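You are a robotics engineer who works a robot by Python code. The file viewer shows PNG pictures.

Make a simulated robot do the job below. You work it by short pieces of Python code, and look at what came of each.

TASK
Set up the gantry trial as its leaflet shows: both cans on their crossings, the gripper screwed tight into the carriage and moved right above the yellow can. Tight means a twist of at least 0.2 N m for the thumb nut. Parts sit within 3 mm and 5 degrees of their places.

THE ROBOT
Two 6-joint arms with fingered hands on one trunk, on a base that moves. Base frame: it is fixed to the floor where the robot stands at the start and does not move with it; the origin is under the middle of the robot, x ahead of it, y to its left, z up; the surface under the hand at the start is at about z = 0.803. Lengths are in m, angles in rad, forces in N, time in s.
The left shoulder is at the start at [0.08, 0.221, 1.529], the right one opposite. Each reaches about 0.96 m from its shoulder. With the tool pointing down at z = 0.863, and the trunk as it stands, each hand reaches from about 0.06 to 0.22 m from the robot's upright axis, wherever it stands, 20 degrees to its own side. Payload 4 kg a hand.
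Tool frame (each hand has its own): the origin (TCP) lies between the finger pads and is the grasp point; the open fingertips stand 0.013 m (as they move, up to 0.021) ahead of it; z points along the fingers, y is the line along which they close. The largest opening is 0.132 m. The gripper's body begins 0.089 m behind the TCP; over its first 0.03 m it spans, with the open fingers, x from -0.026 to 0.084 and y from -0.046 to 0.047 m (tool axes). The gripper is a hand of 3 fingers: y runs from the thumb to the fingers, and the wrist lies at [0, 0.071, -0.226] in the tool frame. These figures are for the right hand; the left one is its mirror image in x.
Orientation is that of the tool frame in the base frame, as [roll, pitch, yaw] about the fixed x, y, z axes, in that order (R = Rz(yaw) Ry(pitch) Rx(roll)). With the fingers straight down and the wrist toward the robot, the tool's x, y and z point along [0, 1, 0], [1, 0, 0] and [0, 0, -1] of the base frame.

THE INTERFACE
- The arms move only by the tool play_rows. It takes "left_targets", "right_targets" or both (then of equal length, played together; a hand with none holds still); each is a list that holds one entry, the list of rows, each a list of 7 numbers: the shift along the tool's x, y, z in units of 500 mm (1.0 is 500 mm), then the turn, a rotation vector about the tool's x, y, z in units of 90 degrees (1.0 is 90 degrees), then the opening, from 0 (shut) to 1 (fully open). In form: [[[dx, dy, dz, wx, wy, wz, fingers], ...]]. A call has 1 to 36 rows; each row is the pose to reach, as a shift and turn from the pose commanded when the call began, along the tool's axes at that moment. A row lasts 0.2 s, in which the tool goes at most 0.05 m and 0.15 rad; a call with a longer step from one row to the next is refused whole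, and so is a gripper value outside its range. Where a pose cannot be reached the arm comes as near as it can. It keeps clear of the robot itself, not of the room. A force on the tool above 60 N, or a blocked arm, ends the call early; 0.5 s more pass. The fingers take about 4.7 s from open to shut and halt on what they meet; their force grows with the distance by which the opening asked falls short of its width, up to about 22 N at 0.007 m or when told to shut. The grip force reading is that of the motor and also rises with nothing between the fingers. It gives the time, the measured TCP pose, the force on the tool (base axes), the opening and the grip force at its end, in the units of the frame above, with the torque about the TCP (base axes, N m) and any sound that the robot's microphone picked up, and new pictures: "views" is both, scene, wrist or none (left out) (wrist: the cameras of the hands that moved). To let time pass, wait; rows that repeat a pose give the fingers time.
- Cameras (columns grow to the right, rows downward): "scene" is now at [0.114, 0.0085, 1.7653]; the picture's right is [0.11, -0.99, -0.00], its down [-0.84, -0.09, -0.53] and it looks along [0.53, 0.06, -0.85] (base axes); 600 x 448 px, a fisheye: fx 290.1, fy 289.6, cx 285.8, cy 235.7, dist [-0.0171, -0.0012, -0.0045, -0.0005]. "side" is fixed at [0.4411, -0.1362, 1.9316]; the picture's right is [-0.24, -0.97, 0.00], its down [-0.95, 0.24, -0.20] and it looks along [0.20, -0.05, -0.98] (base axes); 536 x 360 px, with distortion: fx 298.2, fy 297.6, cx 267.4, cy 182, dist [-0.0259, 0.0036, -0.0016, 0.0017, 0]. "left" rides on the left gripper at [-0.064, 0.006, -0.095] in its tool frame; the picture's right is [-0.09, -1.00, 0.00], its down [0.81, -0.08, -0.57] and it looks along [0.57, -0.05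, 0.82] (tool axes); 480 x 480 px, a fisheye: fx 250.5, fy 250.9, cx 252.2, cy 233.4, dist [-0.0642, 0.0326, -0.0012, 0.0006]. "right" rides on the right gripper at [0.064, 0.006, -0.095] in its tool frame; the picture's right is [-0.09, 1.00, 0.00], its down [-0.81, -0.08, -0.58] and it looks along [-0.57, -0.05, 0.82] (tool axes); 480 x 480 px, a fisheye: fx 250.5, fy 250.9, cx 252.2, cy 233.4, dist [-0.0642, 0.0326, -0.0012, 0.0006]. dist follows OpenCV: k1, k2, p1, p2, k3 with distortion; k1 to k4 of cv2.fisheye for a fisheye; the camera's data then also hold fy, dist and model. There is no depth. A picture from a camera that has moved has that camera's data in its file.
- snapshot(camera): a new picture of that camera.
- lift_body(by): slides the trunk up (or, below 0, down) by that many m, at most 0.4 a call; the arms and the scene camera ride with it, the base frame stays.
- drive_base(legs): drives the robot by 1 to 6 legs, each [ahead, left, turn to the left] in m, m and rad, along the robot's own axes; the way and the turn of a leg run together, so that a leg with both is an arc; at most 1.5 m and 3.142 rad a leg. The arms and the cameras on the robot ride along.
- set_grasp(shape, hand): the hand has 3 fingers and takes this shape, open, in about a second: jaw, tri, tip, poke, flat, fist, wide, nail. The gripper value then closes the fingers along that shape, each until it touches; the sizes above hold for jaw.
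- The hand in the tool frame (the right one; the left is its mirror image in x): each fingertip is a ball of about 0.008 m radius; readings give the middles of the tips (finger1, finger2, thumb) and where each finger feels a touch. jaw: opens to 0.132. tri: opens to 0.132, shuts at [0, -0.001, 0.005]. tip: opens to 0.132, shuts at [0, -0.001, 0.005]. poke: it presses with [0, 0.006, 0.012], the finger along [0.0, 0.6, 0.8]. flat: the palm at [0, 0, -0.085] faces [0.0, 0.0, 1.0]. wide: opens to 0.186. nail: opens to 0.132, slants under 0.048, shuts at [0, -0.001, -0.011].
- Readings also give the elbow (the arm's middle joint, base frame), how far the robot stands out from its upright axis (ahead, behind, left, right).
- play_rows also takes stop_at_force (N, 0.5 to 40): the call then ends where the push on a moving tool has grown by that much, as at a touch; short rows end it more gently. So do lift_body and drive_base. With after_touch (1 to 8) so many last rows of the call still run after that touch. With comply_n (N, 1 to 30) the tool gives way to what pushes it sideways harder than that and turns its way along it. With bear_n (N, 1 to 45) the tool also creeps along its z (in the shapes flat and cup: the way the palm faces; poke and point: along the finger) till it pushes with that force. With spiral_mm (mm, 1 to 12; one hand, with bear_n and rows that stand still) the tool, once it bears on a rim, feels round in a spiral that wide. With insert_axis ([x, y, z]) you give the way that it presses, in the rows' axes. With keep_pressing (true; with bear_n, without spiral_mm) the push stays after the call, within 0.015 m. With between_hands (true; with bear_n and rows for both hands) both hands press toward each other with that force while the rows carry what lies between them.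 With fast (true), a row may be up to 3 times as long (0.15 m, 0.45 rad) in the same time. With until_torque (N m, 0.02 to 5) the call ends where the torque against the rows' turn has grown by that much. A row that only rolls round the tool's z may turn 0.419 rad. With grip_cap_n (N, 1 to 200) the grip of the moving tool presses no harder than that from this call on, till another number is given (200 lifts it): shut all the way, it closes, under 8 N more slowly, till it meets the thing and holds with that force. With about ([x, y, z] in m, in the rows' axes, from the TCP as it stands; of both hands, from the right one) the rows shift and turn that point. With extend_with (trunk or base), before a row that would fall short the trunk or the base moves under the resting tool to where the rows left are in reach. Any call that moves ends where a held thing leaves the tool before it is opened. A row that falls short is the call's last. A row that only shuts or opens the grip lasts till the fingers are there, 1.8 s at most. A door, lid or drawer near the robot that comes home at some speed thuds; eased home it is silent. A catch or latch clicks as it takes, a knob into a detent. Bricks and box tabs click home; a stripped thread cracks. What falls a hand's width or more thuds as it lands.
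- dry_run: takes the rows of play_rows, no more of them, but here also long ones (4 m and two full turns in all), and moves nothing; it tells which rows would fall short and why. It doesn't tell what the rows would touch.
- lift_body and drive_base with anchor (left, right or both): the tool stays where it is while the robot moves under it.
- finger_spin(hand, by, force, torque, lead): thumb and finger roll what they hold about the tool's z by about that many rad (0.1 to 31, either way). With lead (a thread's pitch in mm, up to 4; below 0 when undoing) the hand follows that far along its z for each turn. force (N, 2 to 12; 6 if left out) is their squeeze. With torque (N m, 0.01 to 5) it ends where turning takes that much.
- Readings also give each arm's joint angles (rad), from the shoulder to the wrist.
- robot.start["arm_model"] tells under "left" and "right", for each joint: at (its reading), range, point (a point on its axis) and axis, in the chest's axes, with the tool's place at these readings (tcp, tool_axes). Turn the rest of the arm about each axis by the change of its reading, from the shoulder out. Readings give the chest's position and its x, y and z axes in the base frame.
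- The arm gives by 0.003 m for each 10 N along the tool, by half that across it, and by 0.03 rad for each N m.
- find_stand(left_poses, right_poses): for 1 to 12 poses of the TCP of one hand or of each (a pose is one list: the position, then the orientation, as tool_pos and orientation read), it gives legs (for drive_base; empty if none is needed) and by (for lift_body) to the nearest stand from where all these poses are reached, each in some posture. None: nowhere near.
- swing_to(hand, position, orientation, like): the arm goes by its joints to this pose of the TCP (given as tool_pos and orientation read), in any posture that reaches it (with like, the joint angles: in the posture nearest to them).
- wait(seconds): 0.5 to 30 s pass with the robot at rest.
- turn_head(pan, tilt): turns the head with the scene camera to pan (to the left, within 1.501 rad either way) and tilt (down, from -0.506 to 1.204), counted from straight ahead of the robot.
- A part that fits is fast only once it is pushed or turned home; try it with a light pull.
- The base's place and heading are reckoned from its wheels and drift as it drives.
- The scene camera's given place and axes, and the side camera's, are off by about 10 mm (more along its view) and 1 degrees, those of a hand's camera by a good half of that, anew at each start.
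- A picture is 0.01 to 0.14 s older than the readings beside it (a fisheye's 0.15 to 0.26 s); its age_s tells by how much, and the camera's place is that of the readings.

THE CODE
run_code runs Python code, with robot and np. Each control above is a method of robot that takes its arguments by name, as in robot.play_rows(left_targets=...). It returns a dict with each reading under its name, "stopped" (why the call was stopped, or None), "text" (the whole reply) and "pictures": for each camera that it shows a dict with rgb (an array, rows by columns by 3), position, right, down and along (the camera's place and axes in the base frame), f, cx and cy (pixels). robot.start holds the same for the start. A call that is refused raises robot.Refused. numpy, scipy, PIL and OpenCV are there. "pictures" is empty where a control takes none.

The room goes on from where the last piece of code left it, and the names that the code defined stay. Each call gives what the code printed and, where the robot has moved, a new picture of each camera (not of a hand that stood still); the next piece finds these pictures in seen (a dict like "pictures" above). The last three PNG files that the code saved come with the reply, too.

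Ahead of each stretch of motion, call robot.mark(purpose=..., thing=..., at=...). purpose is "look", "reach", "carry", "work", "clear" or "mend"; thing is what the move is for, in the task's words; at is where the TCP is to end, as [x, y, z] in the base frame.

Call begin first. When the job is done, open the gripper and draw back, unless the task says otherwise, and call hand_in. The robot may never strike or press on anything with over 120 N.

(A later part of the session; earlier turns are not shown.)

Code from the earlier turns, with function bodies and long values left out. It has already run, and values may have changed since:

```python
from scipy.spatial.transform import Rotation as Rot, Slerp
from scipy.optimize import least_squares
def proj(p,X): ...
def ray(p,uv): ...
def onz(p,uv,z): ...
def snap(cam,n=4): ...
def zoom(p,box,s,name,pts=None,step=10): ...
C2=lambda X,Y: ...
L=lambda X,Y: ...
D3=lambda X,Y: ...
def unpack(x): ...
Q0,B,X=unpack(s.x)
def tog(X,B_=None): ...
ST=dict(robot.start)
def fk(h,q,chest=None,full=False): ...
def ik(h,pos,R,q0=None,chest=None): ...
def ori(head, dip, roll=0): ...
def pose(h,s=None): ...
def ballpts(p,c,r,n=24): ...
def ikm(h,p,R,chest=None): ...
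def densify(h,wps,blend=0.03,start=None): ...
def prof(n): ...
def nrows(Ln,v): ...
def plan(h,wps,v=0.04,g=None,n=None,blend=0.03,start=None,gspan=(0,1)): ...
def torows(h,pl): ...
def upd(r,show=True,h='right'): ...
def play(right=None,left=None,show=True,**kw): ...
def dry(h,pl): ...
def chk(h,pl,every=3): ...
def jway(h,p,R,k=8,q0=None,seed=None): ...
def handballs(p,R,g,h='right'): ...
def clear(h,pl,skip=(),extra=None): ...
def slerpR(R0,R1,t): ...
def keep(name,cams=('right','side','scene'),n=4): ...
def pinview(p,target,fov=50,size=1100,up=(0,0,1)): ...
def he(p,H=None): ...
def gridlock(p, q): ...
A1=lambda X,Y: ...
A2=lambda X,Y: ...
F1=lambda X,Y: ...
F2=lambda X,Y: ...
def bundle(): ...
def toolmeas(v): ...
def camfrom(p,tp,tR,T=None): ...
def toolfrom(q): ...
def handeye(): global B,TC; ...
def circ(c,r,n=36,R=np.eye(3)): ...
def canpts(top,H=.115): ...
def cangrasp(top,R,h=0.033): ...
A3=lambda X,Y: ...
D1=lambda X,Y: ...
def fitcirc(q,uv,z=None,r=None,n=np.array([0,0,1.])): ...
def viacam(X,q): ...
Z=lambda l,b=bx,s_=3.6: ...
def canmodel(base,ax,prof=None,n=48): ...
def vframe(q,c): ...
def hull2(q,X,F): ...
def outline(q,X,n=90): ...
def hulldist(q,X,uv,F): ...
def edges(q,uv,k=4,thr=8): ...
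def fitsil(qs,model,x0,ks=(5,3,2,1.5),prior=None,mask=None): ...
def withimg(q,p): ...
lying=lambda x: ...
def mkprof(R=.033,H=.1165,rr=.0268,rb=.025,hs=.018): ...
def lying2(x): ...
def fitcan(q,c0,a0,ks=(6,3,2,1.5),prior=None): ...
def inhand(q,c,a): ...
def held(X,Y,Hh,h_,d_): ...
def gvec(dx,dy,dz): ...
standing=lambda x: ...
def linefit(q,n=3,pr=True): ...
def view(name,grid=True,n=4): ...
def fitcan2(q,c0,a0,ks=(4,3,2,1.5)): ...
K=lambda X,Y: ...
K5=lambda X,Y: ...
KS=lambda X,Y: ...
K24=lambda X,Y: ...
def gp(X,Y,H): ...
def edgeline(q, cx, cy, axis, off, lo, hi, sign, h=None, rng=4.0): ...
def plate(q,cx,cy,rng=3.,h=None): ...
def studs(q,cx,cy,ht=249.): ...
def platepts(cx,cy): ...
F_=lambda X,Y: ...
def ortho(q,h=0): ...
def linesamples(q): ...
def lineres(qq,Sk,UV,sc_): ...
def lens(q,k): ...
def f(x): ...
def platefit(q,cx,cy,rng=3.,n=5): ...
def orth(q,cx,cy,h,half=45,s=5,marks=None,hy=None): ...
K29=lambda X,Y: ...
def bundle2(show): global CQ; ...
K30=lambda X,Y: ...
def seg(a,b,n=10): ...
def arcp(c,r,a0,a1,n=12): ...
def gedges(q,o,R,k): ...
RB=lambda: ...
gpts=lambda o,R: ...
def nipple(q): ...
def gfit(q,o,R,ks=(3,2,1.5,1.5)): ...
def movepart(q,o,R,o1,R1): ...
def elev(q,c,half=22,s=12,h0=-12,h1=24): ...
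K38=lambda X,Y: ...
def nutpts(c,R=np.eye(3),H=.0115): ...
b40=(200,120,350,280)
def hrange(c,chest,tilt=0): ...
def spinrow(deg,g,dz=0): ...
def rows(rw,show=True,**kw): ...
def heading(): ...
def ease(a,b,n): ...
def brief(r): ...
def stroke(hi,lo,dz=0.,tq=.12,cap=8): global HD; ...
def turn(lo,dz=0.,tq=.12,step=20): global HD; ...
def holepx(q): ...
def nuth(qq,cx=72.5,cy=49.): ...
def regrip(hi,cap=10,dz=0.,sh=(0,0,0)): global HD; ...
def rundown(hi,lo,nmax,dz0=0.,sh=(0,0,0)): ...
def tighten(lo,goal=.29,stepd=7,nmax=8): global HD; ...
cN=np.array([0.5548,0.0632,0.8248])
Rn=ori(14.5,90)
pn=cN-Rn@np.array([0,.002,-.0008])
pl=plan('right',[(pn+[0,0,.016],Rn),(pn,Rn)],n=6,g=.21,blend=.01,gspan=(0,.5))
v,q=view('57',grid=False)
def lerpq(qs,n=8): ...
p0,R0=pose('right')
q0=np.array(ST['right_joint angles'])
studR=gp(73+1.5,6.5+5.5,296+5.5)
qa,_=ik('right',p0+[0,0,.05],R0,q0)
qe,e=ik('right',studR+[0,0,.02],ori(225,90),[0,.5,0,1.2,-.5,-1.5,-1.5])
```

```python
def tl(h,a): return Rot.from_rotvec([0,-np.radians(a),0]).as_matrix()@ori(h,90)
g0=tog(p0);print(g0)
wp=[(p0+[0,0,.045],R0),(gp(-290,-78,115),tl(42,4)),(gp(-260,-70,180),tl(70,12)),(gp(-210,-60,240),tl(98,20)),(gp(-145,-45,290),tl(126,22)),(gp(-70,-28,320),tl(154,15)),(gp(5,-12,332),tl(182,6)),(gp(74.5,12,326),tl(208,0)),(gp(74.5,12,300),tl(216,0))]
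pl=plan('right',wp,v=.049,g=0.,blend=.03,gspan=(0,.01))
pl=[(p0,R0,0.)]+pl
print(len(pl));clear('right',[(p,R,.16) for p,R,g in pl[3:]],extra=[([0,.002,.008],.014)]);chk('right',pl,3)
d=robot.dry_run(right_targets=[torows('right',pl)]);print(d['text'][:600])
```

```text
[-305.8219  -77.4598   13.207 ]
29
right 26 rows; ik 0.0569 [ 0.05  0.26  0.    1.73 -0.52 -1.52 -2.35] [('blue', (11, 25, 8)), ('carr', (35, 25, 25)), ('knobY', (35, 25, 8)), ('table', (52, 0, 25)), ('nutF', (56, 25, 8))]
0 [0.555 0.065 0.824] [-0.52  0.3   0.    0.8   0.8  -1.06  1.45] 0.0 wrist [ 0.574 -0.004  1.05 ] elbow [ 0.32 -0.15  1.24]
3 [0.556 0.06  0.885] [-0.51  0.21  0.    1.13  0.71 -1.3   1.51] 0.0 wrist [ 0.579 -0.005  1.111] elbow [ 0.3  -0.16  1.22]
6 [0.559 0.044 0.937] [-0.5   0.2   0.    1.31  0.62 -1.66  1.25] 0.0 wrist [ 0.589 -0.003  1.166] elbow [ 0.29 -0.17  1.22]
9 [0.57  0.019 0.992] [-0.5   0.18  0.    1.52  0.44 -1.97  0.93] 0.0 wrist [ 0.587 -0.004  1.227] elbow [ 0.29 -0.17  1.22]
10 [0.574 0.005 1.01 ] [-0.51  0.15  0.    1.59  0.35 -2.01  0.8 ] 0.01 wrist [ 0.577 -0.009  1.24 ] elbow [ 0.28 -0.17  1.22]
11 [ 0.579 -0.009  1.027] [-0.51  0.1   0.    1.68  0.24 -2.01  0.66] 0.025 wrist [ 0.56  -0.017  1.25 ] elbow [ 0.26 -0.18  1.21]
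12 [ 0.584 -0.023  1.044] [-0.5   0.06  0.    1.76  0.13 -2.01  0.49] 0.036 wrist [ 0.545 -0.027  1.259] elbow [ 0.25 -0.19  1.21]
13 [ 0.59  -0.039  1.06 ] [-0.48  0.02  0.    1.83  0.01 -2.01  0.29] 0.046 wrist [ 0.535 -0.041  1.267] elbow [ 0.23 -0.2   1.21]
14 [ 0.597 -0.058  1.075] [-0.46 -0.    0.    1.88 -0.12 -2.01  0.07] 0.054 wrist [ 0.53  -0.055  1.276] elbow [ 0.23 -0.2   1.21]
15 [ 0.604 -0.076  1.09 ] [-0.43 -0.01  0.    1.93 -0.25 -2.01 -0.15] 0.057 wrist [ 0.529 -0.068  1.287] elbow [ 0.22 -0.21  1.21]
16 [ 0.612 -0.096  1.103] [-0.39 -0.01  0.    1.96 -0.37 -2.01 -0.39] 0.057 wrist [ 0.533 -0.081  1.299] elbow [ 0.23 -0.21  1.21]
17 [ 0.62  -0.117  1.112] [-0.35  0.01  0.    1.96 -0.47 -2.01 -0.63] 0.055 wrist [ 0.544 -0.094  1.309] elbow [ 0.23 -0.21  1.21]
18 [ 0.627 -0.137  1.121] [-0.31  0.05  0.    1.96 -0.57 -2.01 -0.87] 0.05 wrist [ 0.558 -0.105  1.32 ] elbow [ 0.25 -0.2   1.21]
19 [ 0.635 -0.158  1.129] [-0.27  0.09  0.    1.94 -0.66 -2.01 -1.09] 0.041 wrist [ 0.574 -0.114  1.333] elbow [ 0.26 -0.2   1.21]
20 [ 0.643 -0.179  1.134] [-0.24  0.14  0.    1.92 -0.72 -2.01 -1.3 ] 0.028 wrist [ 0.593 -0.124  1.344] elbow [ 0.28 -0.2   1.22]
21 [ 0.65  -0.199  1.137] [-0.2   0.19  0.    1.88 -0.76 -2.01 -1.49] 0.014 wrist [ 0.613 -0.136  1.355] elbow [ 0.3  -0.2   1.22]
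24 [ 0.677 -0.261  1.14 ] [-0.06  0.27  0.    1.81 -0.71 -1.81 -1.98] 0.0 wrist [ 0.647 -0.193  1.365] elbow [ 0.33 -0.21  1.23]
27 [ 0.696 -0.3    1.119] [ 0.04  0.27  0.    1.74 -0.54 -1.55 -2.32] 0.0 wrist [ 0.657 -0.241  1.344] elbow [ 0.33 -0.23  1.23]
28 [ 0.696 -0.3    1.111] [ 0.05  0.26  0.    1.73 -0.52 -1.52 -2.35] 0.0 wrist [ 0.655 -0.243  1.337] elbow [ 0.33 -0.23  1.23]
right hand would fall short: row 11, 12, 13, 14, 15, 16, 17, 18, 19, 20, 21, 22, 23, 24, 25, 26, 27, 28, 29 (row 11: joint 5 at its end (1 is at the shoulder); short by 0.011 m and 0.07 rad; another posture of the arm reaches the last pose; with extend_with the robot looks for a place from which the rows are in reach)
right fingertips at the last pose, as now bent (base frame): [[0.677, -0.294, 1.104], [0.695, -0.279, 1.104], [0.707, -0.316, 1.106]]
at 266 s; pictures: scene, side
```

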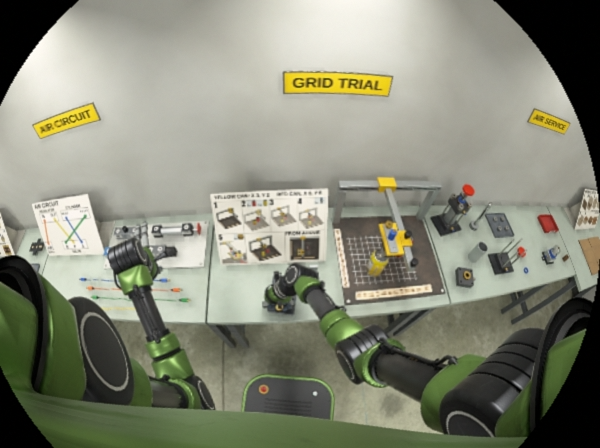

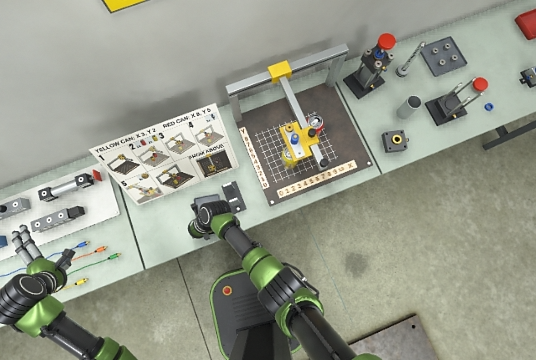

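```python
wp=[(p0+[0,0,.042],R0),(gp(-298,-72,88),tl(44,6)),(gp(-285,-62,125),tl(74,16)),(gp(-262,-52,170),tl(104,26)),(gp(-222,-42,222),tl(132,31)),(gp(-150,-30,280),tl(160,27)),(gp(-50,-12,325),tl(186,13)),(gp(74.5,12,330),tl(210,0)),(gp(74.5,12,298),tl(218,0))]
pl=plan('right',wp,v=.046,g=0.,blend=.03,gspan=(0,.01))
pl=[(p0,R0,0.)]+pl
print(len(pl));clear('right',[(p,R,.16) for p,R,g in pl[3:]],extra=[([0,.002,.008],.014)]);chk('right',pl,3)
d=robot.dry_run(right_targets=[torows('right',pl)]);print(d['text'][:600])
print([tog(p).round(0) for p,R,g in pl[-8:]])
```

```text
32
right 29 rows; ik 0.0121 [ 0.05  0.26  0.    1.73 -0.51 -1.5  -2.38] [('blue', (10, 28, 8)), ('carr', (33, 28, 25)), ('knobY', (34, 28, 8)), ('table', (41, 0, 25)), ('nutF', (55, 28, 8))]
0 [0.555 0.065 0.824] [-0.52  0.3   0.    0.8   0.8  -1.06  1.45] 0.0 wrist [ 0.574 -0.004  1.05 ] elbow [ 0.32 -0.15  1.24]
3 [0.557 0.063 0.874] [-0.52  0.23  0.    1.08  0.72 -1.26  1.5 ] 0.0 wrist [ 0.578 -0.002  1.1  ] elbow [ 0.3  -0.16  1.23]
6 [0.562 0.057 0.899] [-0.53  0.23  0.    1.15  0.62 -1.51  1.22] 0.0 wrist [0.587 0.007 1.129] elbow [ 0.3  -0.16  1.23]
9 [0.57  0.049 0.926] [-0.56  0.22  0.    1.27  0.44 -1.7   0.96] 0.0 wrist [0.581 0.022 1.161] elbow [ 0.29 -0.16  1.23]
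12 [0.58  0.036 0.957] [-0.6   0.19  0.    1.4   0.21 -1.86  0.67] 0.0 wrist [0.566 0.036 1.193] elbow [ 0.28 -0.16  1.22]
15 [0.59  0.016 0.993] [-0.64  0.15  0.    1.54 -0.07 -1.99  0.32] 0.0 wrist [0.546 0.042 1.224] elbow [ 0.27 -0.16  1.22]
16 [0.594 0.006 1.007] [-0.64  0.13  0.    1.59 -0.18 -2.01  0.18] 0.003 wrist [0.539 0.038 1.233] elbow [ 0.26 -0.17  1.22]
17 [ 0.598 -0.005  1.021] [-0.65  0.11  0.    1.65 -0.29 -2.01  0.03] 0.007 wrist [0.531 0.033 1.241] elbow [ 0.26 -0.17  1.21]
18 [ 0.603 -0.017  1.036] [-0.64  0.09  0.    1.7  -0.4  -2.01 -0.13] 0.009 wrist [0.526 0.025 1.25 ] elbow [ 0.25 -0.18  1.21]
19 [ 0.609 -0.036  1.051] [-0.6   0.07  0.    1.76 -0.5  -2.01 -0.33] 0.012 wrist [0.528 0.01  1.262] elbow [ 0.25 -0.18  1.21]
20 [ 0.615 -0.055  1.067] [-0.57  0.07  0.    1.8  -0.59 -2.01 -0.54] 0.012 wrist [ 0.531 -0.004  1.276] elbow [ 0.25 -0.19  1.21]
21 [ 0.621 -0.074  1.083] [-0.54  0.07  0.    1.84 -0.68 -2.01 -0.74] 0.008 wrist [ 0.537 -0.015  1.292] elbow [ 0.25 -0.19  1.21]
22 [ 0.628 -0.096  1.097] [-0.49  0.09  0.    1.87 -0.75 -2.01 -0.96] 0.002 wrist [ 0.549 -0.031  1.309] elbow [ 0.26 -0.19  1.21]
24 [ 0.645 -0.147  1.121] [-0.35  0.13  0.    1.9  -0.79 -1.94 -1.4 ] 0.0 wrist [ 0.579 -0.079  1.338] elbow [ 0.28 -0.19  1.22]
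27 [ 0.675 -0.238  1.138] [-0.11  0.22  0.    1.86 -0.69 -1.75 -1.98] 0.0 wrist [ 0.628 -0.173  1.361] elbow [ 0.31 -0.21  1.23]
30 [ 0.696 -0.3    1.118] [ 0.05  0.27  0.    1.74 -0.53 -1.53 -2.35] 0.0 wrist [ 0.655 -0.242  1.343] elbow [ 0.33 -0.23  1.23]
31 [ 0.696 -0.3    1.109] [ 0.05  0.26  0.    1.73 -0.51 -1.5  -2.38] 0.0 wrist [ 0.653 -0.244  1.335] elbow [ 0.33 -0.23  1.23]
right hand would fall short: row 18, 19, 20, 21, 22, 23, 24, 25, 26, 27, 28 (row 18: joint 5 at its end (1 is at the shoulder); short by 0.02 m and 0.14 rad; another posture of the arm reaches the last pose; with extend_with the robot looks for a place from which the rows are in reach)
right fingertips at the last pose, as now bent (base frame): [[0.676, -0.295, 1.102], [0.695, -0.279, 1.102], [0.708, -0.315, 1.104]]
[array([-84., -18., 310.]), array([-57., -13., 321.]), array([-25.,  -7., 326.]), array([ 11.,  -0., 327.]), array([ 46.,   6., 329.]), array([ 72.,  11., 324.]), array([ 74.,  12., 307.]), array([ 74.,  12., 298.])]
at 266 s; pictures: scene, side
```

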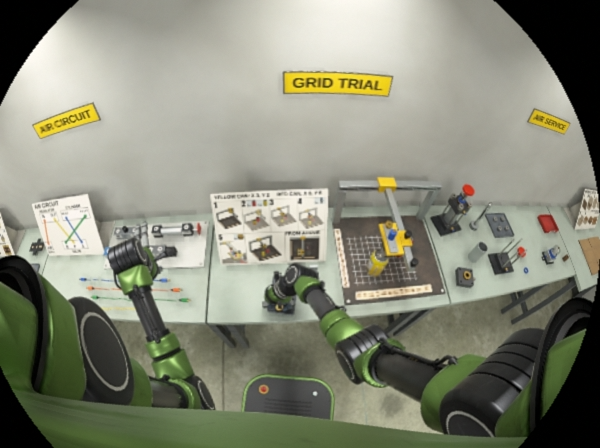

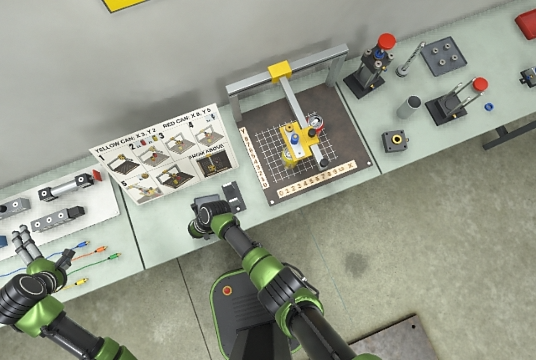

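```python
def tl(h,a,d=0): d=np.radians(d);return Rot.from_rotvec(np.array([np.sin(d),-np.cos(d),0])*np.radians(a)).as_matrix()@ori(h,90)
wp=[(p0+[0,0,.042],R0),(gp(-298,-68,88),tl(44,7,30)),(gp(-285,-52,122),tl(74,19,32)),(gp(-262,-36,163),tl(104,31,32)),(gp(-222,-24,215),tl(132,38,30)),(gp(-150,-14,275),tl(160,35,25)),(gp(-50,-4,322),tl(187,19,15)),(gp(74.5,12,330),tl(211,0)),(gp(74.5,12,298),tl(219,0))]
pl=plan('right',wp,v=.046,g=0.,blend=.03,gspan=(0,.01))
pl=[(p0,R0,0.)]+pl
print(len(pl));clear('right',[(p,R,.16) for p,R,g in pl[3:]],extra=[([0,.002,.008],.014)]);chk('right',pl,3)
d=robot.dry_run(right_targets=[torows('right',pl)]);print(d['text'][:600])
print([tog(p).round(0) for p,R,g in pl[-8:]])
for hd in (238,170,165,160):
    t=pl[1::2]+[(gp(74.5,12,266),ori(h_,90),0.) for h_ in np.linspace(219,hd,6)]
    print(hd,robot.dry_run(right_targets=[torows('right',t)])['text'][:200])
```

```text
33
right 30 rows; ik 0.0 [ 0.05  0.25  0.    1.74 -0.5  -1.49 -2.39] [('blue', (9, 29, 8)), ('carr', (33, 29, 25)), ('knobY', (34, 29, 8)), ('table', (41, 0, 25)), ('nutF', (55, 29, 8))]
0 [0.555 0.065 0.824] [-0.52  0.3   0.    0.8   0.8  -1.06  1.45] 0.0 wrist [ 0.574 -0.004  1.05 ] elbow [ 0.32 -0.15  1.24]
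3 [0.558 0.063 0.874] [-0.51  0.22  0.    1.08  0.73 -1.26  1.48] 0.0 wrist [ 0.578 -0.005  1.099] elbow [ 0.3  -0.16  1.23]
6 [0.566 0.058 0.899] [-0.5   0.23  0.    1.15  0.67 -1.5   1.16] 0.0 wrist [ 0.59  -0.007  1.125] elbow [ 0.3  -0.16  1.23]
9 [0.579 0.05  0.924] [-0.49  0.2   0.    1.28  0.54 -1.66  0.83] 0.0 wrist [ 0.588 -0.01   1.152] elbow [ 0.29 -0.17  1.22]
12 [0.592 0.038 0.951] [-0.49  0.15  0.    1.43  0.36 -1.76  0.49] 0.0 wrist [ 0.577 -0.015  1.182] elbow [ 0.28 -0.18  1.22]
15 [0.606 0.019 0.984] [-0.49  0.09  0.    1.59  0.13 -1.81  0.13] 0.0 wrist [ 0.56  -0.025  1.212] elbow [ 0.26 -0.19  1.21]
18 [ 0.62  -0.012  1.026] [-0.48  0.03  0.    1.76 -0.14 -1.81 -0.24] 0.0 wrist [ 0.541 -0.041  1.247] elbow [ 0.24 -0.2   1.21]
21 [ 0.636 -0.067  1.074] [-0.42  0.02  0.    1.9  -0.42 -1.84 -0.7 ] 0.0 wrist [ 0.54  -0.066  1.29 ] elbow [ 0.23 -0.2   1.21]
24 [ 0.652 -0.134  1.111] [-0.3   0.07  0.    1.95 -0.61 -1.83 -1.26] 0.0 wrist [ 0.565 -0.104  1.329] elbow [ 0.26 -0.2   1.21]
27 [ 0.673 -0.213  1.135] [-0.14  0.16  0.    1.92 -0.66 -1.73 -1.81] 0.0 wrist [ 0.605 -0.161  1.356] elbow [ 0.29 -0.21  1.22]
30 [ 0.696 -0.297  1.134] [ 0.04  0.29  0.    1.77 -0.56 -1.6  -2.32] 0.0 wrist [ 0.657 -0.238  1.36 ] elbow [ 0.34 -0.23  1.23]
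32 [ 0.696 -0.3    1.109] [ 0.05  0.25  0.    1.74 -0.5  -1.49 -2.39] 0.0 wrist [ 0.652 -0.245  1.335] elbow [ 0.32 -0.23  1.23]
right hand would fall short: row 29 (row 29: joint 5 at its end (1 is at the shoulder); short by 0.028 m and 5.69 rad; another posture of the arm reaches the last pose; with extend_with the robot looks for a place from which the rows are in reach)
right fingertips at the last pose, as now bent (base frame): [[0.676, -0.295, 1.102], [0.694, -0.28, 1.102], [0.708, -0.315, 1.104]]
[array([-72.,  -6., 312.]), array([-46.,  -3., 321.]), array([-15.,   0., 324.]), array([ 17.,   5., 326.]), array([ 49.,   9., 328.]), array([ 72.,  12., 324.]), array([ 74.,  12., 307.]), array([ 74.,  12., 298.])]
238 right hand would fall short: row 15 (row 15: joint 5 at its end (1 is at the shoulder); short by 0.059 m and 5.585 rad; another posture of the arm reaches the last pose; with extend_with the robot loo
170 right hand would fall short: row 15, 20 (row 15: joint 5 at its end (1 is at the shoulder); short by 0.059 m and 5.585 rad; another posture of the arm reaches the last pose; with extend_with the robot
165 right hand would fall short: row 15, 20 (row 15: joint 5 at its end (1 is at the shoulder); short by 0.059 m and 5.585 rad; another posture of the arm reaches the last pose; with extend_with the robot
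160 right hand would fall short: row 15, 20 (row 15: joint 5 at its end (1 is at the shoulder); short by 0.059 m and 5.585 rad; another posture of the arm reaches the last pose; with extend_with the robot
at 266 s; pictures: scene, side
```

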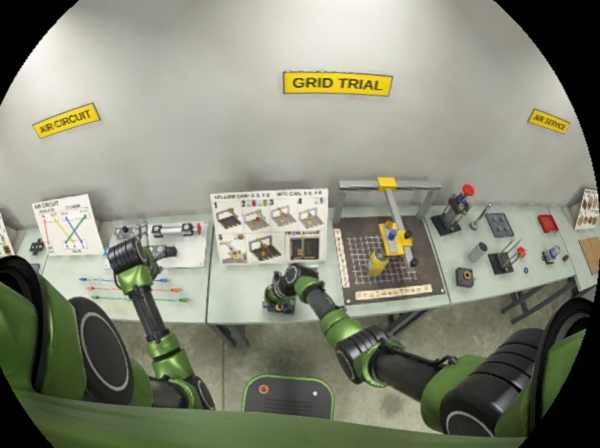

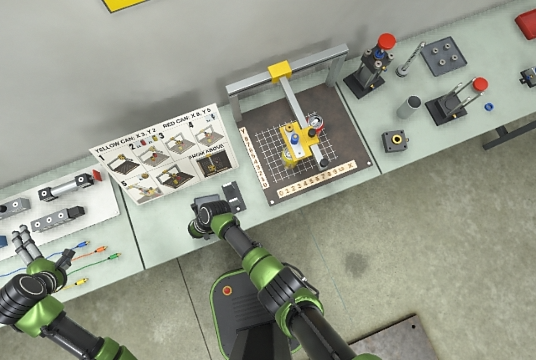

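```python
def torows(h,pl):
    p0,R0=pose(h);out=[];last=np.zeros(3)
    for p,R,g in pl:
        w=Rot.from_matrix(R0.T@R).as_rotvec();a=np.linalg.norm(w)
        if a>1e-6:
            w2=w*(a-2*np.pi)/a
            if np.linalg.norm(w2-last)<np.linalg.norm(w-last): w=w2
        last=w;out.append([float(x) for x in np.r_[R0.T@(p-p0)/0.5,w/(np.pi/2),g]])
    return out
rw=np.array(torows('right',pl));print(np.linalg.norm(np.diff(rw[:,3:6],axis=0),axis=1)*np.pi/2)
d=robot.dry_run(right_targets=[torows('right',pl)]);print(d['text'][:600])
for hd in (238,170,165,160):
    t=pl[1::2]+[(gp(74.5,12,266),ori(h_,90),0.) for h_ in np.linspace(219,hd,6)]
    print(hd,robot.dry_run(right_targets=[torows('right',t)])['text'][:200])
```

```text
[0.0005 0.0163 0.1077 0.1362 0.1363 0.136  0.136  0.1363 0.1363 0.1361 0.1362 0.1368 0.1368 0.1367 0.1369 0.1386 0.1388 0.138  0.142  0.1449 0.1456
 0.144  0.1565 0.1599 0.1621 0.1607 0.1662 0.1721 0.1761 0.15   0.083  0.039 ]
every row is in reach
right fingertips at the last pose, as now bent (base frame): [[0.676, -0.295, 1.102], [0.694, -0.28, 1.102], [0.708, -0.315, 1.104]]
238 every row is in reach
right fingertips at the last pose, as now bent (base frame): [[0.676, -0.302, 1.07], [0.687, -0.281, 1.07], [0.712, -0.311, 1.072]]
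170 every row is in reach
right fingertips at the last pose, as now bent (base frame): [[0.688, -0.282, 1.07], [0.711, -0.285, 1.07], [0.693, -0.319, 1.072]]
165 every row is in reach
right fingertips at the last pose, as now bent (base frame): [[0.689, -0.281, 1.07], [0.713, -0.287, 1.07], [0.692, -0.318, 1.072]]
160 every row is in reach
right fingertips at the last pose, as now bent (base frame): [[0.691, -0.281, 1.07], [0.714, -0.288, 1.07], [0.69, -0.318, 1.072]]
at 266 s; pictures: scene, side
```

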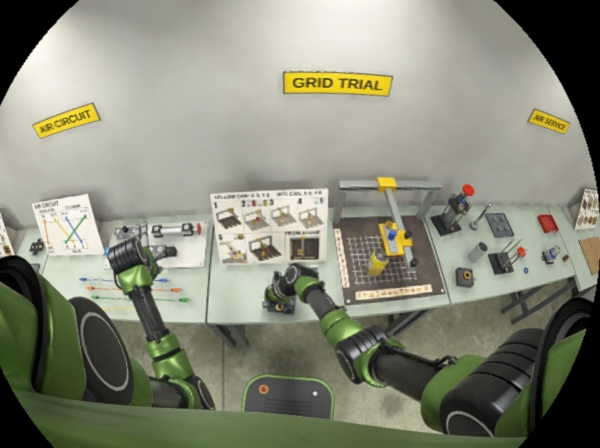

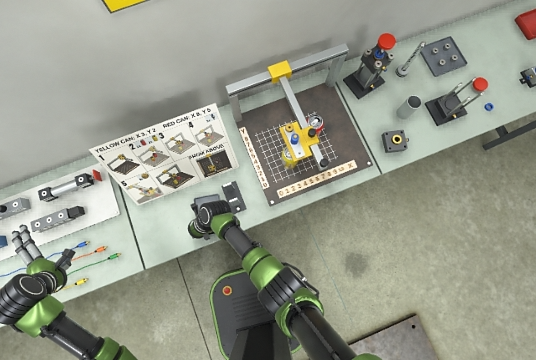

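```python
r=rows([[0,0,0,0,0,0,0.]],grip_cap_n=6)
hp=holepx(snap('right',1));print(hp)
ok=all(isinstance(t,(list,tuple)) for t in r['right_touch']);print(r['right_touch'],ok)
if ok and abs(hp[0]-275.5)<3 and abs(hp[1]-220.8)<3:
    p0,R0=pose('right');wp[0]=(p0+[0,0,.042],R0);wp[-2]=(gp(74.5,9,330),tl(211,0));wp[-1]=(gp(74.5,9.5,300),tl(219,0))
    pl=plan('right',wp,v=.045,g=0.,blend=.03)
    robot.mark(purpose='carry',thing='second thumb nut',at=[float(x) for x in gp(74.5,12,269)])
    try: r=play(right=pl)
    except robot.Refused as e: print('refused',e)
```

```text
time_s: 267.0 | right_tool_pos: [0.5553, 0.0645, 0.8243] | right_orientation: [-3.139, 0.005, 0.25] | right_ft_force: [0.0, 0.6, 0.2] | right_mean force: [0.02, -0.55, 0.31] | right_moment: [0.02, -0.03, 0.02] | right_width: 0.0187 | right_grip_force: 4.0 | right_shape: tip | right_fingertips: [[0.0126, 0.0161, 0.0055], [-0.0124, 0.0169, 0.0056], [0.0, -0.0178, 0.0048]] | right_touch: [[0.0062, 0.0115, 0.0049], [-0.0073, 0.0116, 0.0044], [-0.0013, -0.0108, 0.0041]] | right_joint angles: [-0.52, 0.288, 0.0, 0.82, 0.798, -1.056, 1.449] | right_elbow: [0.3178, -0.1479, 1.2336] | right joints allow a turn about the tool's z of: [1.047, -0.698] | robot x, y, heading: [0.122, 0.0041, -0.001] | chest position: [0.1194, 0.0011, 1.5828]
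[274.6605 220.9753]
[[0.0062, 0.0115, 0.0049], [-0.0073, 0.0116, 0.0044], [-0.0013, -0.0108, 0.0041]] True
time_s: 274.2 | right_tool_pos: [0.6948, -0.3009, 1.1095] | right_orientation: [3.136, 0.002, -2.459] | right_ft_force: [0.3, -0.9, -1.0] | right_moment: [-0.04, -0.01, 0.0] | right_width: 0.0183 | right_grip_force: 4.4 | right_shape: tip | right_fingertips: [[0.0126, 0.0161, 0.0055], [-0.0124, 0.0169, 0.0056], [0.0, -0.0178, 0.0048]] | right_touch: [[0.0057, 0.0122, 0.0049], [-0.0081, 0.0122, 0.005], [-0.0007, -0.0108, 0.0042]] | right_joint angles: [0.058, 0.237, 0.0, 1.761, -0.49, -1.494, -2.402] | right_elbow: [0.3208, -0.2287, 1.2291] | right joints allow a turn about the tool's z of: [0.873, -0.524] | robot x, y, heading: [0.122, 0.0041, -0.001] | chest position: [0.1185, -0.0, 1.585]
at 274 s; pictures: scene, right, side
```

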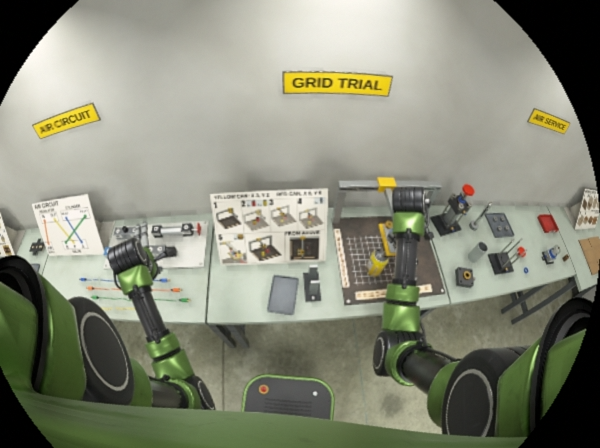

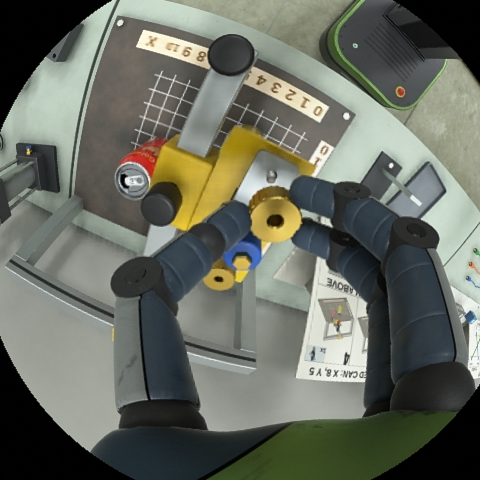

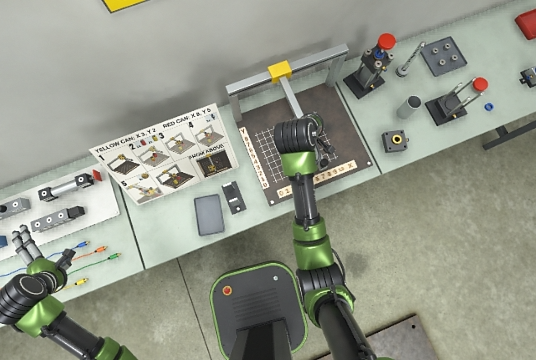

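```python
v,q=view('58')
q0_=camfrom(v['right'],*toolmeas(v))
print('cam shift',q['position']-q0_['position'],tog(toolfrom(q)[0]),tog(pose('right')[0]))
cx,cy=platefit(q,73,48.5)
print(holepx(q))
zoom(q,(200,120,340,300),6,'z.png',proj(q,np.vstack([studs(q,cx,cy),platepts(cx,cy)])))
zoom(q,(252,156,292,196),20,'z2.png')
zoom(q,(100,0,380,280),3.4,'z3.png',proj(q,np.array([gp(25*i,25*j,0) for i in range(11) for j in range(7)])))
```

```text
23 [-0.0018  0.0018 -0.0041 -0.0028  0.0023 -0.0037] 0.17518583202870988
lines 200 median px 0.063
cam shift [-0.0026  0.0016 -0.0045] [ 74.5535   7.5164 294.4081] [ 75.4137  10.3462 298.607 ]
72.58 46.58 {'L': 72.5, 'R': 72.7, 'F': 46.6, 'Bk': nan, 'wL': nan, 'wR': 72.6, 'wF': nan, 'wB': nan}
[274.8293 220.0427]
at 274 s; pictures: z.png, z2.png, z3.png
```

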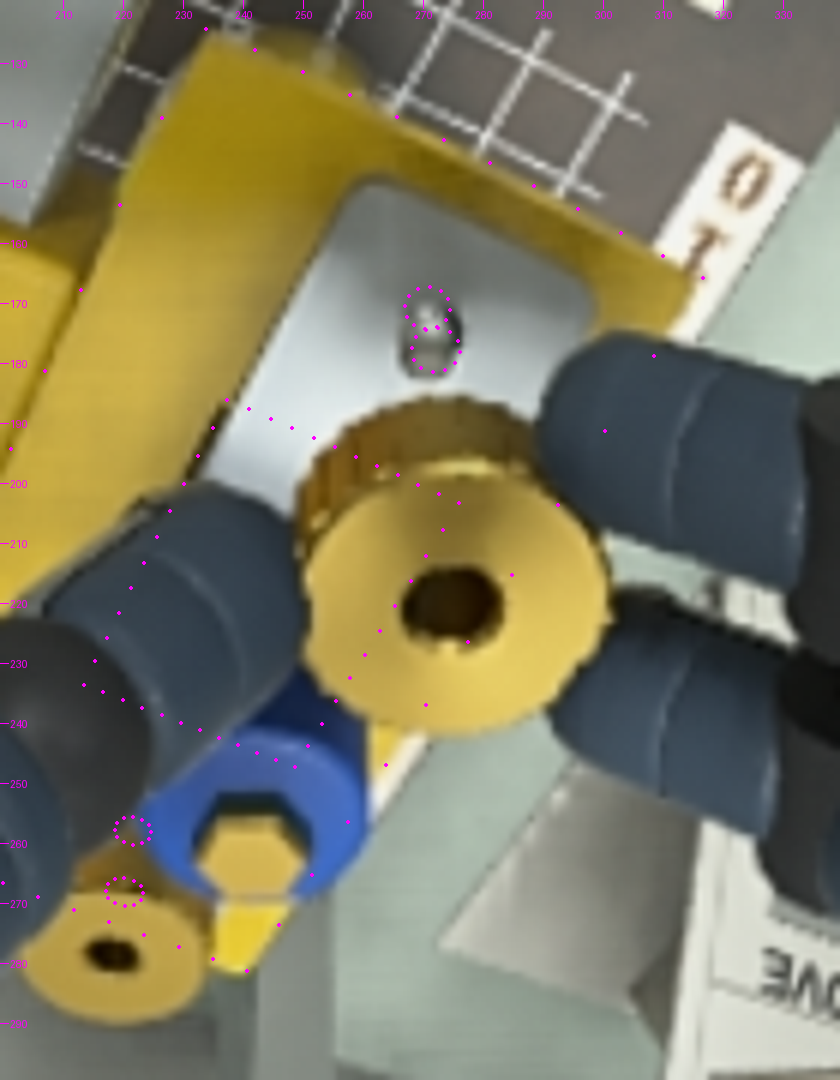

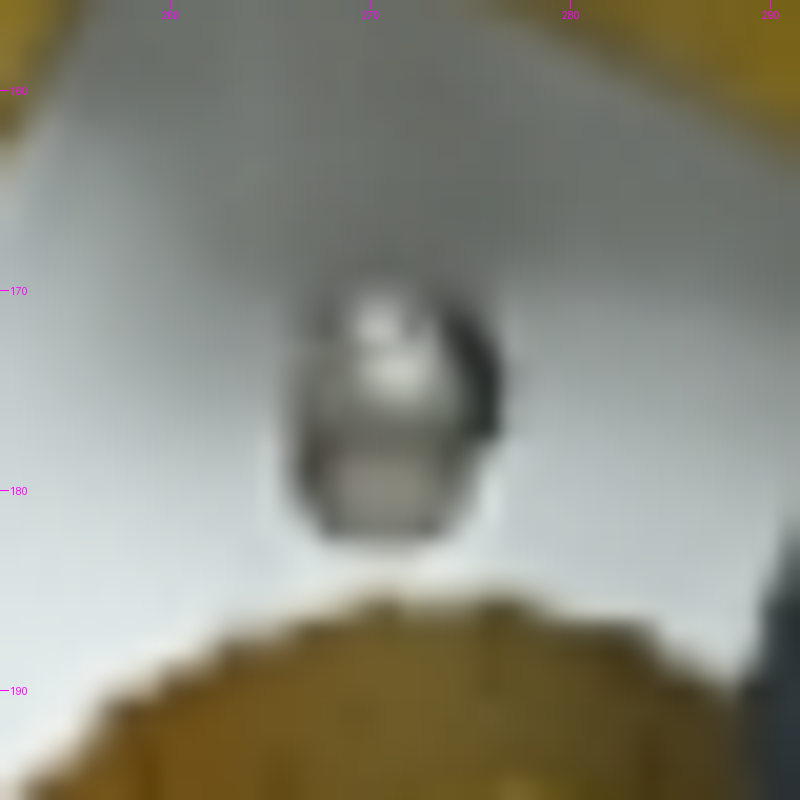

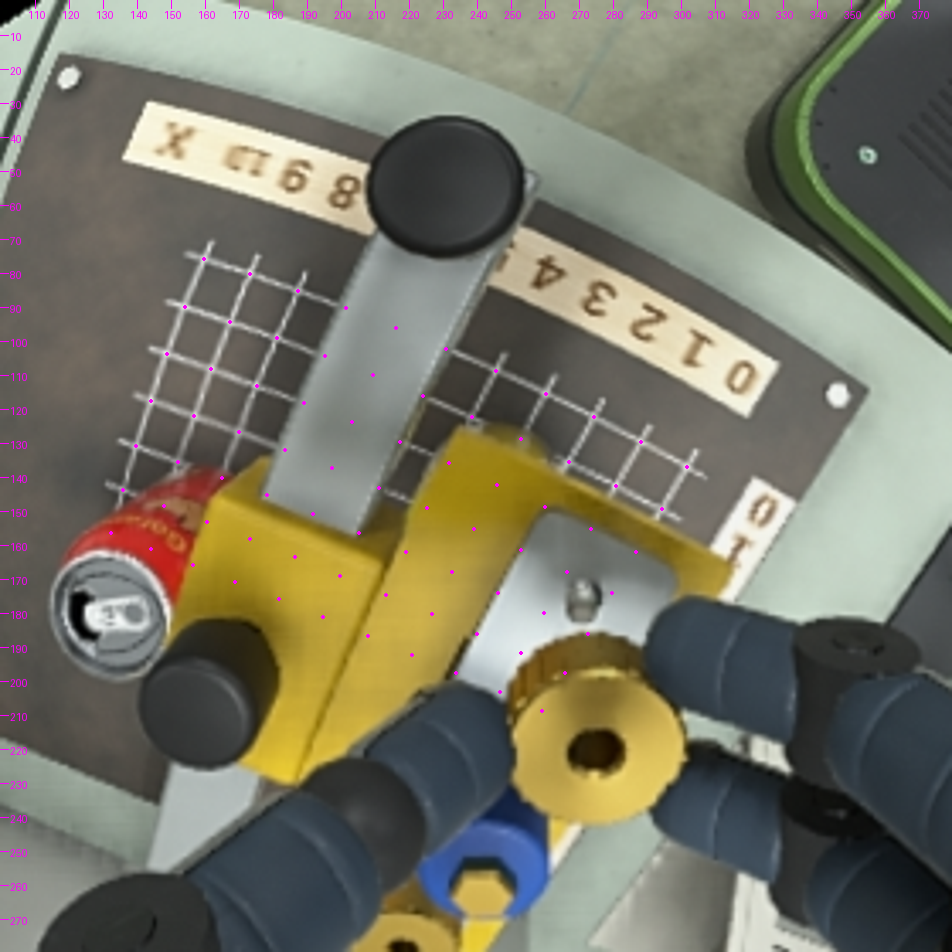

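```python
tp,tR=toolfrom(q)
def intool(q,px,z):
    tp,tR=toolfrom(q);o=tR.T@(q['position']-tp);d=tR.T@ray(q,np.array([px],float))[0];return o+d*(z-o[2])/d[2]
for z in (0,-.0008,-.0015): print(z,intool(q,holepx(q),z))
for H in (248,249,250,251): print(H,tog(onz(q,np.array([[270.5,179.6]]),B[2]+H/1000)[0]))
for H in (259.6,260.6,261.6): print('far nut',tog(onz(q,np.array([[218.2,278.6]]),B[2]+H/1000)[0]))
for H in (280,284,288): print('hex',tog(onz(q,np.array([[241.2,262]]),B[2]+H/1000)[0]))
for H in (263,265,267): print('knob',tog(onz(q,np.array([[158.2,209]]),B[2]+H/1000)[0]))
T=np.array(ST['right_fingertips']);f=lambda c:np.linalg.norm(T[:,:2]-c[:2],axis=1)-c[2];print(least_squares(f,[0,0,.02]).x)
nc=intool(q,holepx(q),-.0008);print(tog(tp+tR@nc),tR[:,2])
zoom(q,(235,170,315,250),10,'z.png',proj(q,nutpts(tp+tR@nc)))
```

```text
0 [-0.0006  0.0012  0.    ]
-0.0008 [-0.0001  0.0011 -0.0008]
-0.0015 [ 0.0003  0.0011 -0.0015]
248 [ 72.6623   6.4109 248.    ]
249 [ 72.9213   6.0698 249.    ]
250 [ 73.1803   5.7287 250.    ]
251 [ 73.4393   5.3876 251.    ]
far nut [ 72.7313  89.7545 259.6   ]
far nut [ 73.0124  88.7546 260.6   ]
far nut [ 73.2935  87.7547 261.6   ]
hex [ 71.2876  49.5918 280.    ]
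hex [ 72.6682  46.2974 284.    ]
hex [ 74.0488  43.003  288.    ]
knob [130.2707  48.111  263.    ]
knob [129.9565  46.7037 265.    ]
knob [129.6422  45.2963 267.    ]
[-0.0004  0.0016  0.0194]
[ 73.5424   7.0339 295.2123] [-0.0013  0.0037 -1.    ]
at 274 s; pictures: z.png
```

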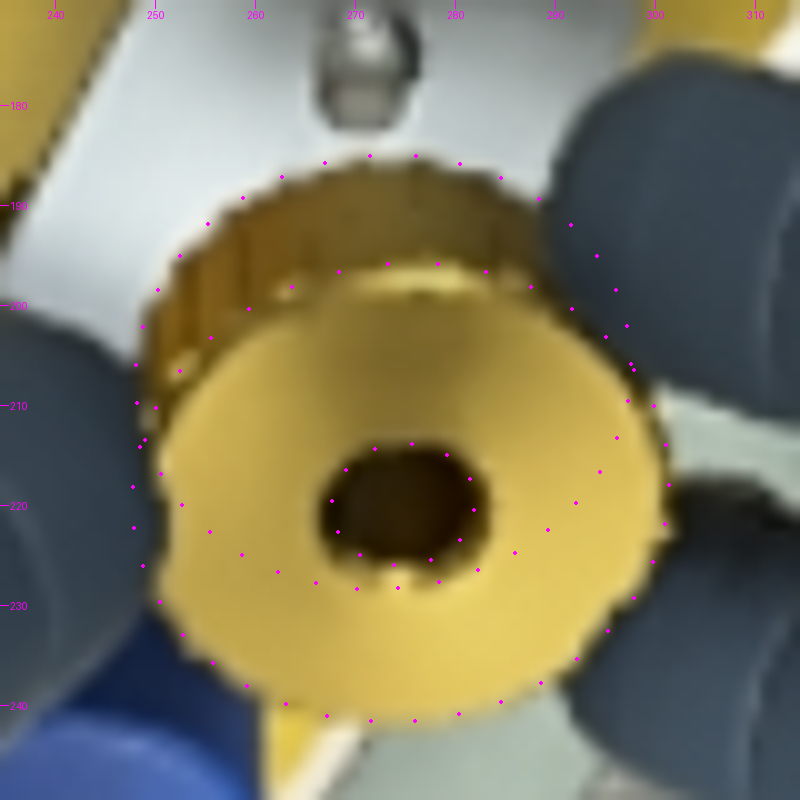

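```python
NC=np.array([-.0001,.0012,-.0008]);STUD=np.array([72.9,5.9])
def nutto(q,X,hd):
    tp,tR=toolfrom(q);p0,R0=pose('right');Rt=R0@tR.T@ori(hd,90)
    return viacam(X,q)-Rt@NC,Rt
pt,Rt=nutto(q,gp(*STUD,272),235)
pl=plan('right',[(pt,Rt)],n=4);clear('right',[(p,R,.16) for p,R,g in pl])
r=play(right=pl,stop_at_force=3)
v,q=view('59');tp,tR=toolfrom(q)
print(holepx(q),tog(tp+tR@NC),tR[:,2]);cx,cy=platefit(q,72.6,46.6)
zoom(q,(160,120,360,320),5,'z.png',proj(q,np.vstack([platepts(72.6,46.6),[gp(73,88.75,260.6),gp(72.67,46.3,284),gp(130,46.7,265)]])))
```

```text
right 4 rows; ik 0.0 [ 0.09  0.2   0.    1.73 -0.33 -1.32 -2.64] [('blue', (5, 3, 8)), ('carr', (18, 3, 8)), ('knobY', (27, 3, 8)), ('arm', (42, 3, 8)), ('nutF', (46, 3, 8))]
time_s: 275.9 | right_tool_pos: [0.6935, -0.3007, 1.0861] | right_orientation: [-3.139, 0.003, -2.178] | right_ft_force: [1.4, 0.5, -0.1] | right_moment: [0.0, 0.01, 0.01] | right_width: 0.0183 | right_grip_force: 4.5 | right_shape: tip | right_fingertips: [[0.0126, 0.0161, 0.0055], [-0.0124, 0.0169, 0.0056], [0.0, -0.0178, 0.0048]] | right_touch: [[0.0063, 0.0122, 0.0052], [-0.0083, 0.0113, 0.0054], [-0.0017, -0.0111, 0.0041]] | right_joint angles: [0.089, 0.182, 0.0, 1.765, -0.332, -1.323, -2.644] | right_elbow: [0.3021, -0.2322, 1.2238] | right joints allow a turn about the tool's z of: [1.222, -0.175] | robot x, y, heading: [0.122, 0.0041, -0.001] | chest position: [0.1182, -0.0001, 1.585]
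18 [-0.0021 -0.0008 -0.0042  0.0034 -0.0019 -0.0077] 0.10110350942417191
lines 199 median px 0.069
[275.4161 220.0994] [ 73.3752   5.6412 272.1642] [ 0.0073  0.0033 -1.    ]
72.84 47.14 {'L': 72.6, 'R': 73.0, 'F': 46.7, 'Bk': nan, 'wL': nan, 'wR': 73.0, 'wF': 47.6, 'wB': nan}
at 276 s; pictures: scene, right, side, z.png
```

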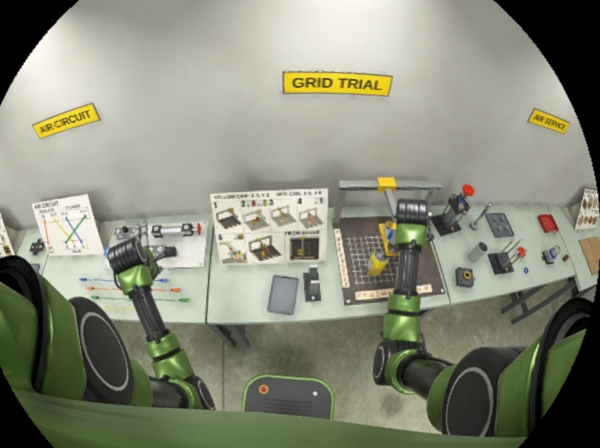

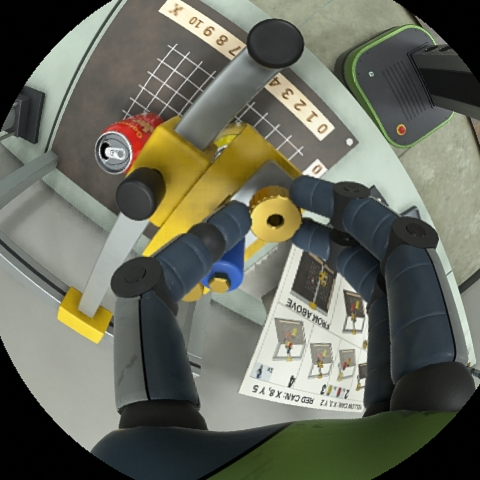

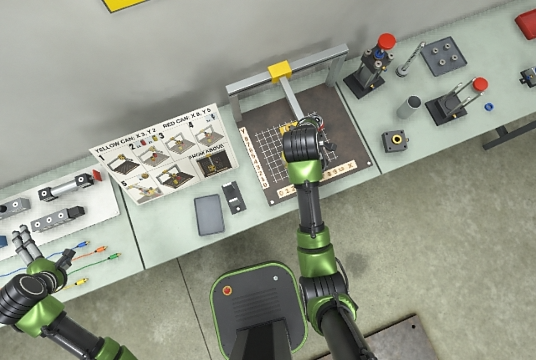

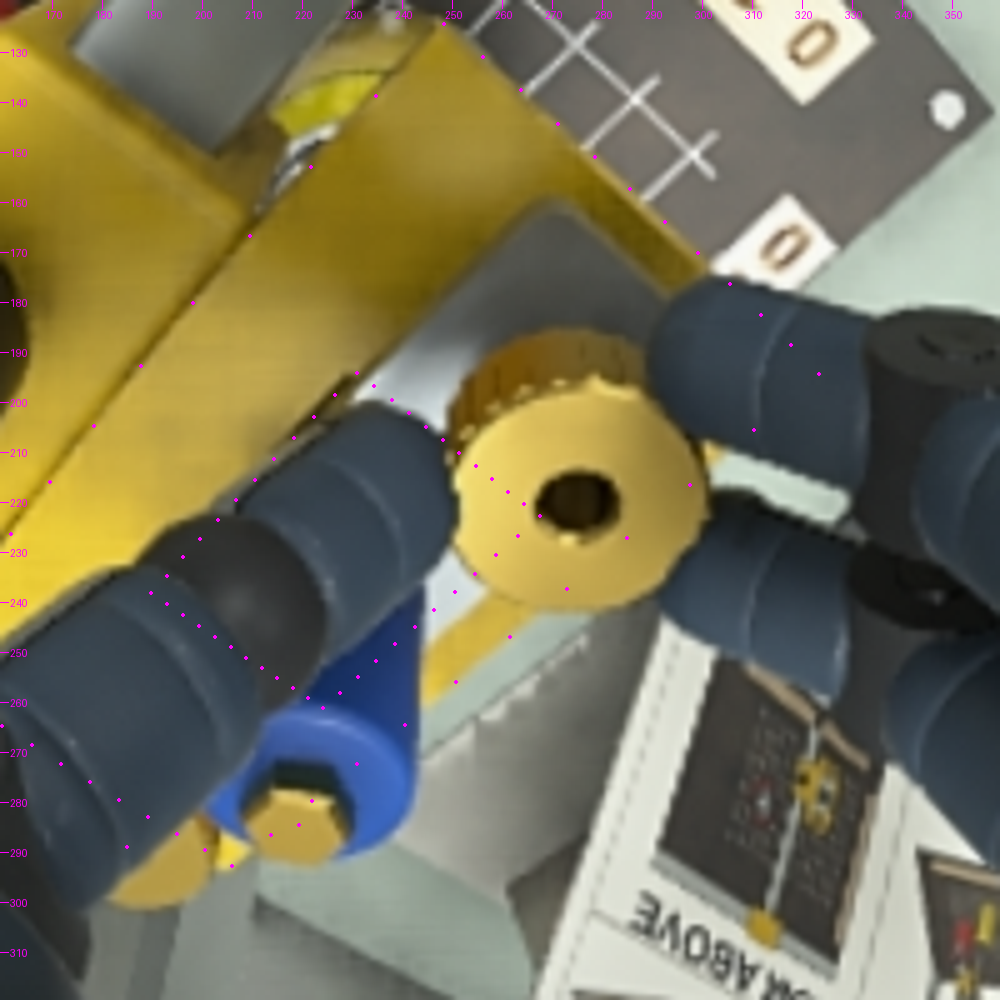

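```python
p0,R0=pose('right');d=gvec(-.1,.45,0)
pl=[(p0+d+[0,0,-z],R0,0.) for z in (.002,.004,.0055,.0065,.0075,.0085,.0095,.0105)]
r=play(right=pl,stop_at_force=2.5);print(r['stopped'])
v,q=view('60');tp,tR=toolfrom(q)
print(holepx(q),tog(tp+tR@NC),tR[:,2]);cx,cy=platefit(q,72.6,46.6)
zoom(q,b40,6,'z.png')
```

```text
time_s: 277.7 | right_tool_pos: [0.6929, -0.3009, 1.0796] | right_orientation: [-3.14, 0.003, -2.177] | right_ft_force: [-0.8, 0.4, 1.1] | right_moment: [0.04, -0.01, 0.01] | right_width: 0.0185 | right_grip_force: 4.9 | right_shape: tip | right_fingertips: [[0.0118, 0.0173, 0.0053], [-0.0124, 0.0169, 0.0056], [-0.0005, -0.0174, 0.0035]] | right_touch: [[0.0061, 0.0121, 0.0053], [-0.0091, 0.0122, 0.0057], [-0.0003, -0.0103, 0.0033]] | right_joint angles: [0.091, 0.18, 0.0, 1.747, -0.332, -1.304, -2.641] | right_elbow: [0.2991, -0.2308, 1.2229] | right joints allow a turn about the tool's z of: [1.222, -0.175] | robot x, y, heading: [0.122, 0.0041, -0.001] | chest position: [0.1183, -0.0002, 1.585] | stopped in row 7 (right hand): the force on the tool changed by as much as was asked; the commanded pose now lies on the row's line, as far along as the tool got
stopped in row 7 (right hand): the force on the tool changed by as much as was asked; the commanded pose now lies on the row's line, as far along as the tool got
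20 [-0.0014  0.0003 -0.0044 -0.0008  0.0014 -0.0008] 0.13446349610582697
lines 189 median px 0.067
[275.8581 219.8129] [ 73.2714   5.9114 264.7618] [ 0.0061  0.0019 -1.    ]
72.89 47.13 {'L': 72.3, 'R': 72.7, 'F': 47.0, 'Bk': nan, 'wL': nan, 'wR': 73.7, 'wF': 47.2, 'wB': nan}
at 278 s; pictures: scene, right, side, z.png
```

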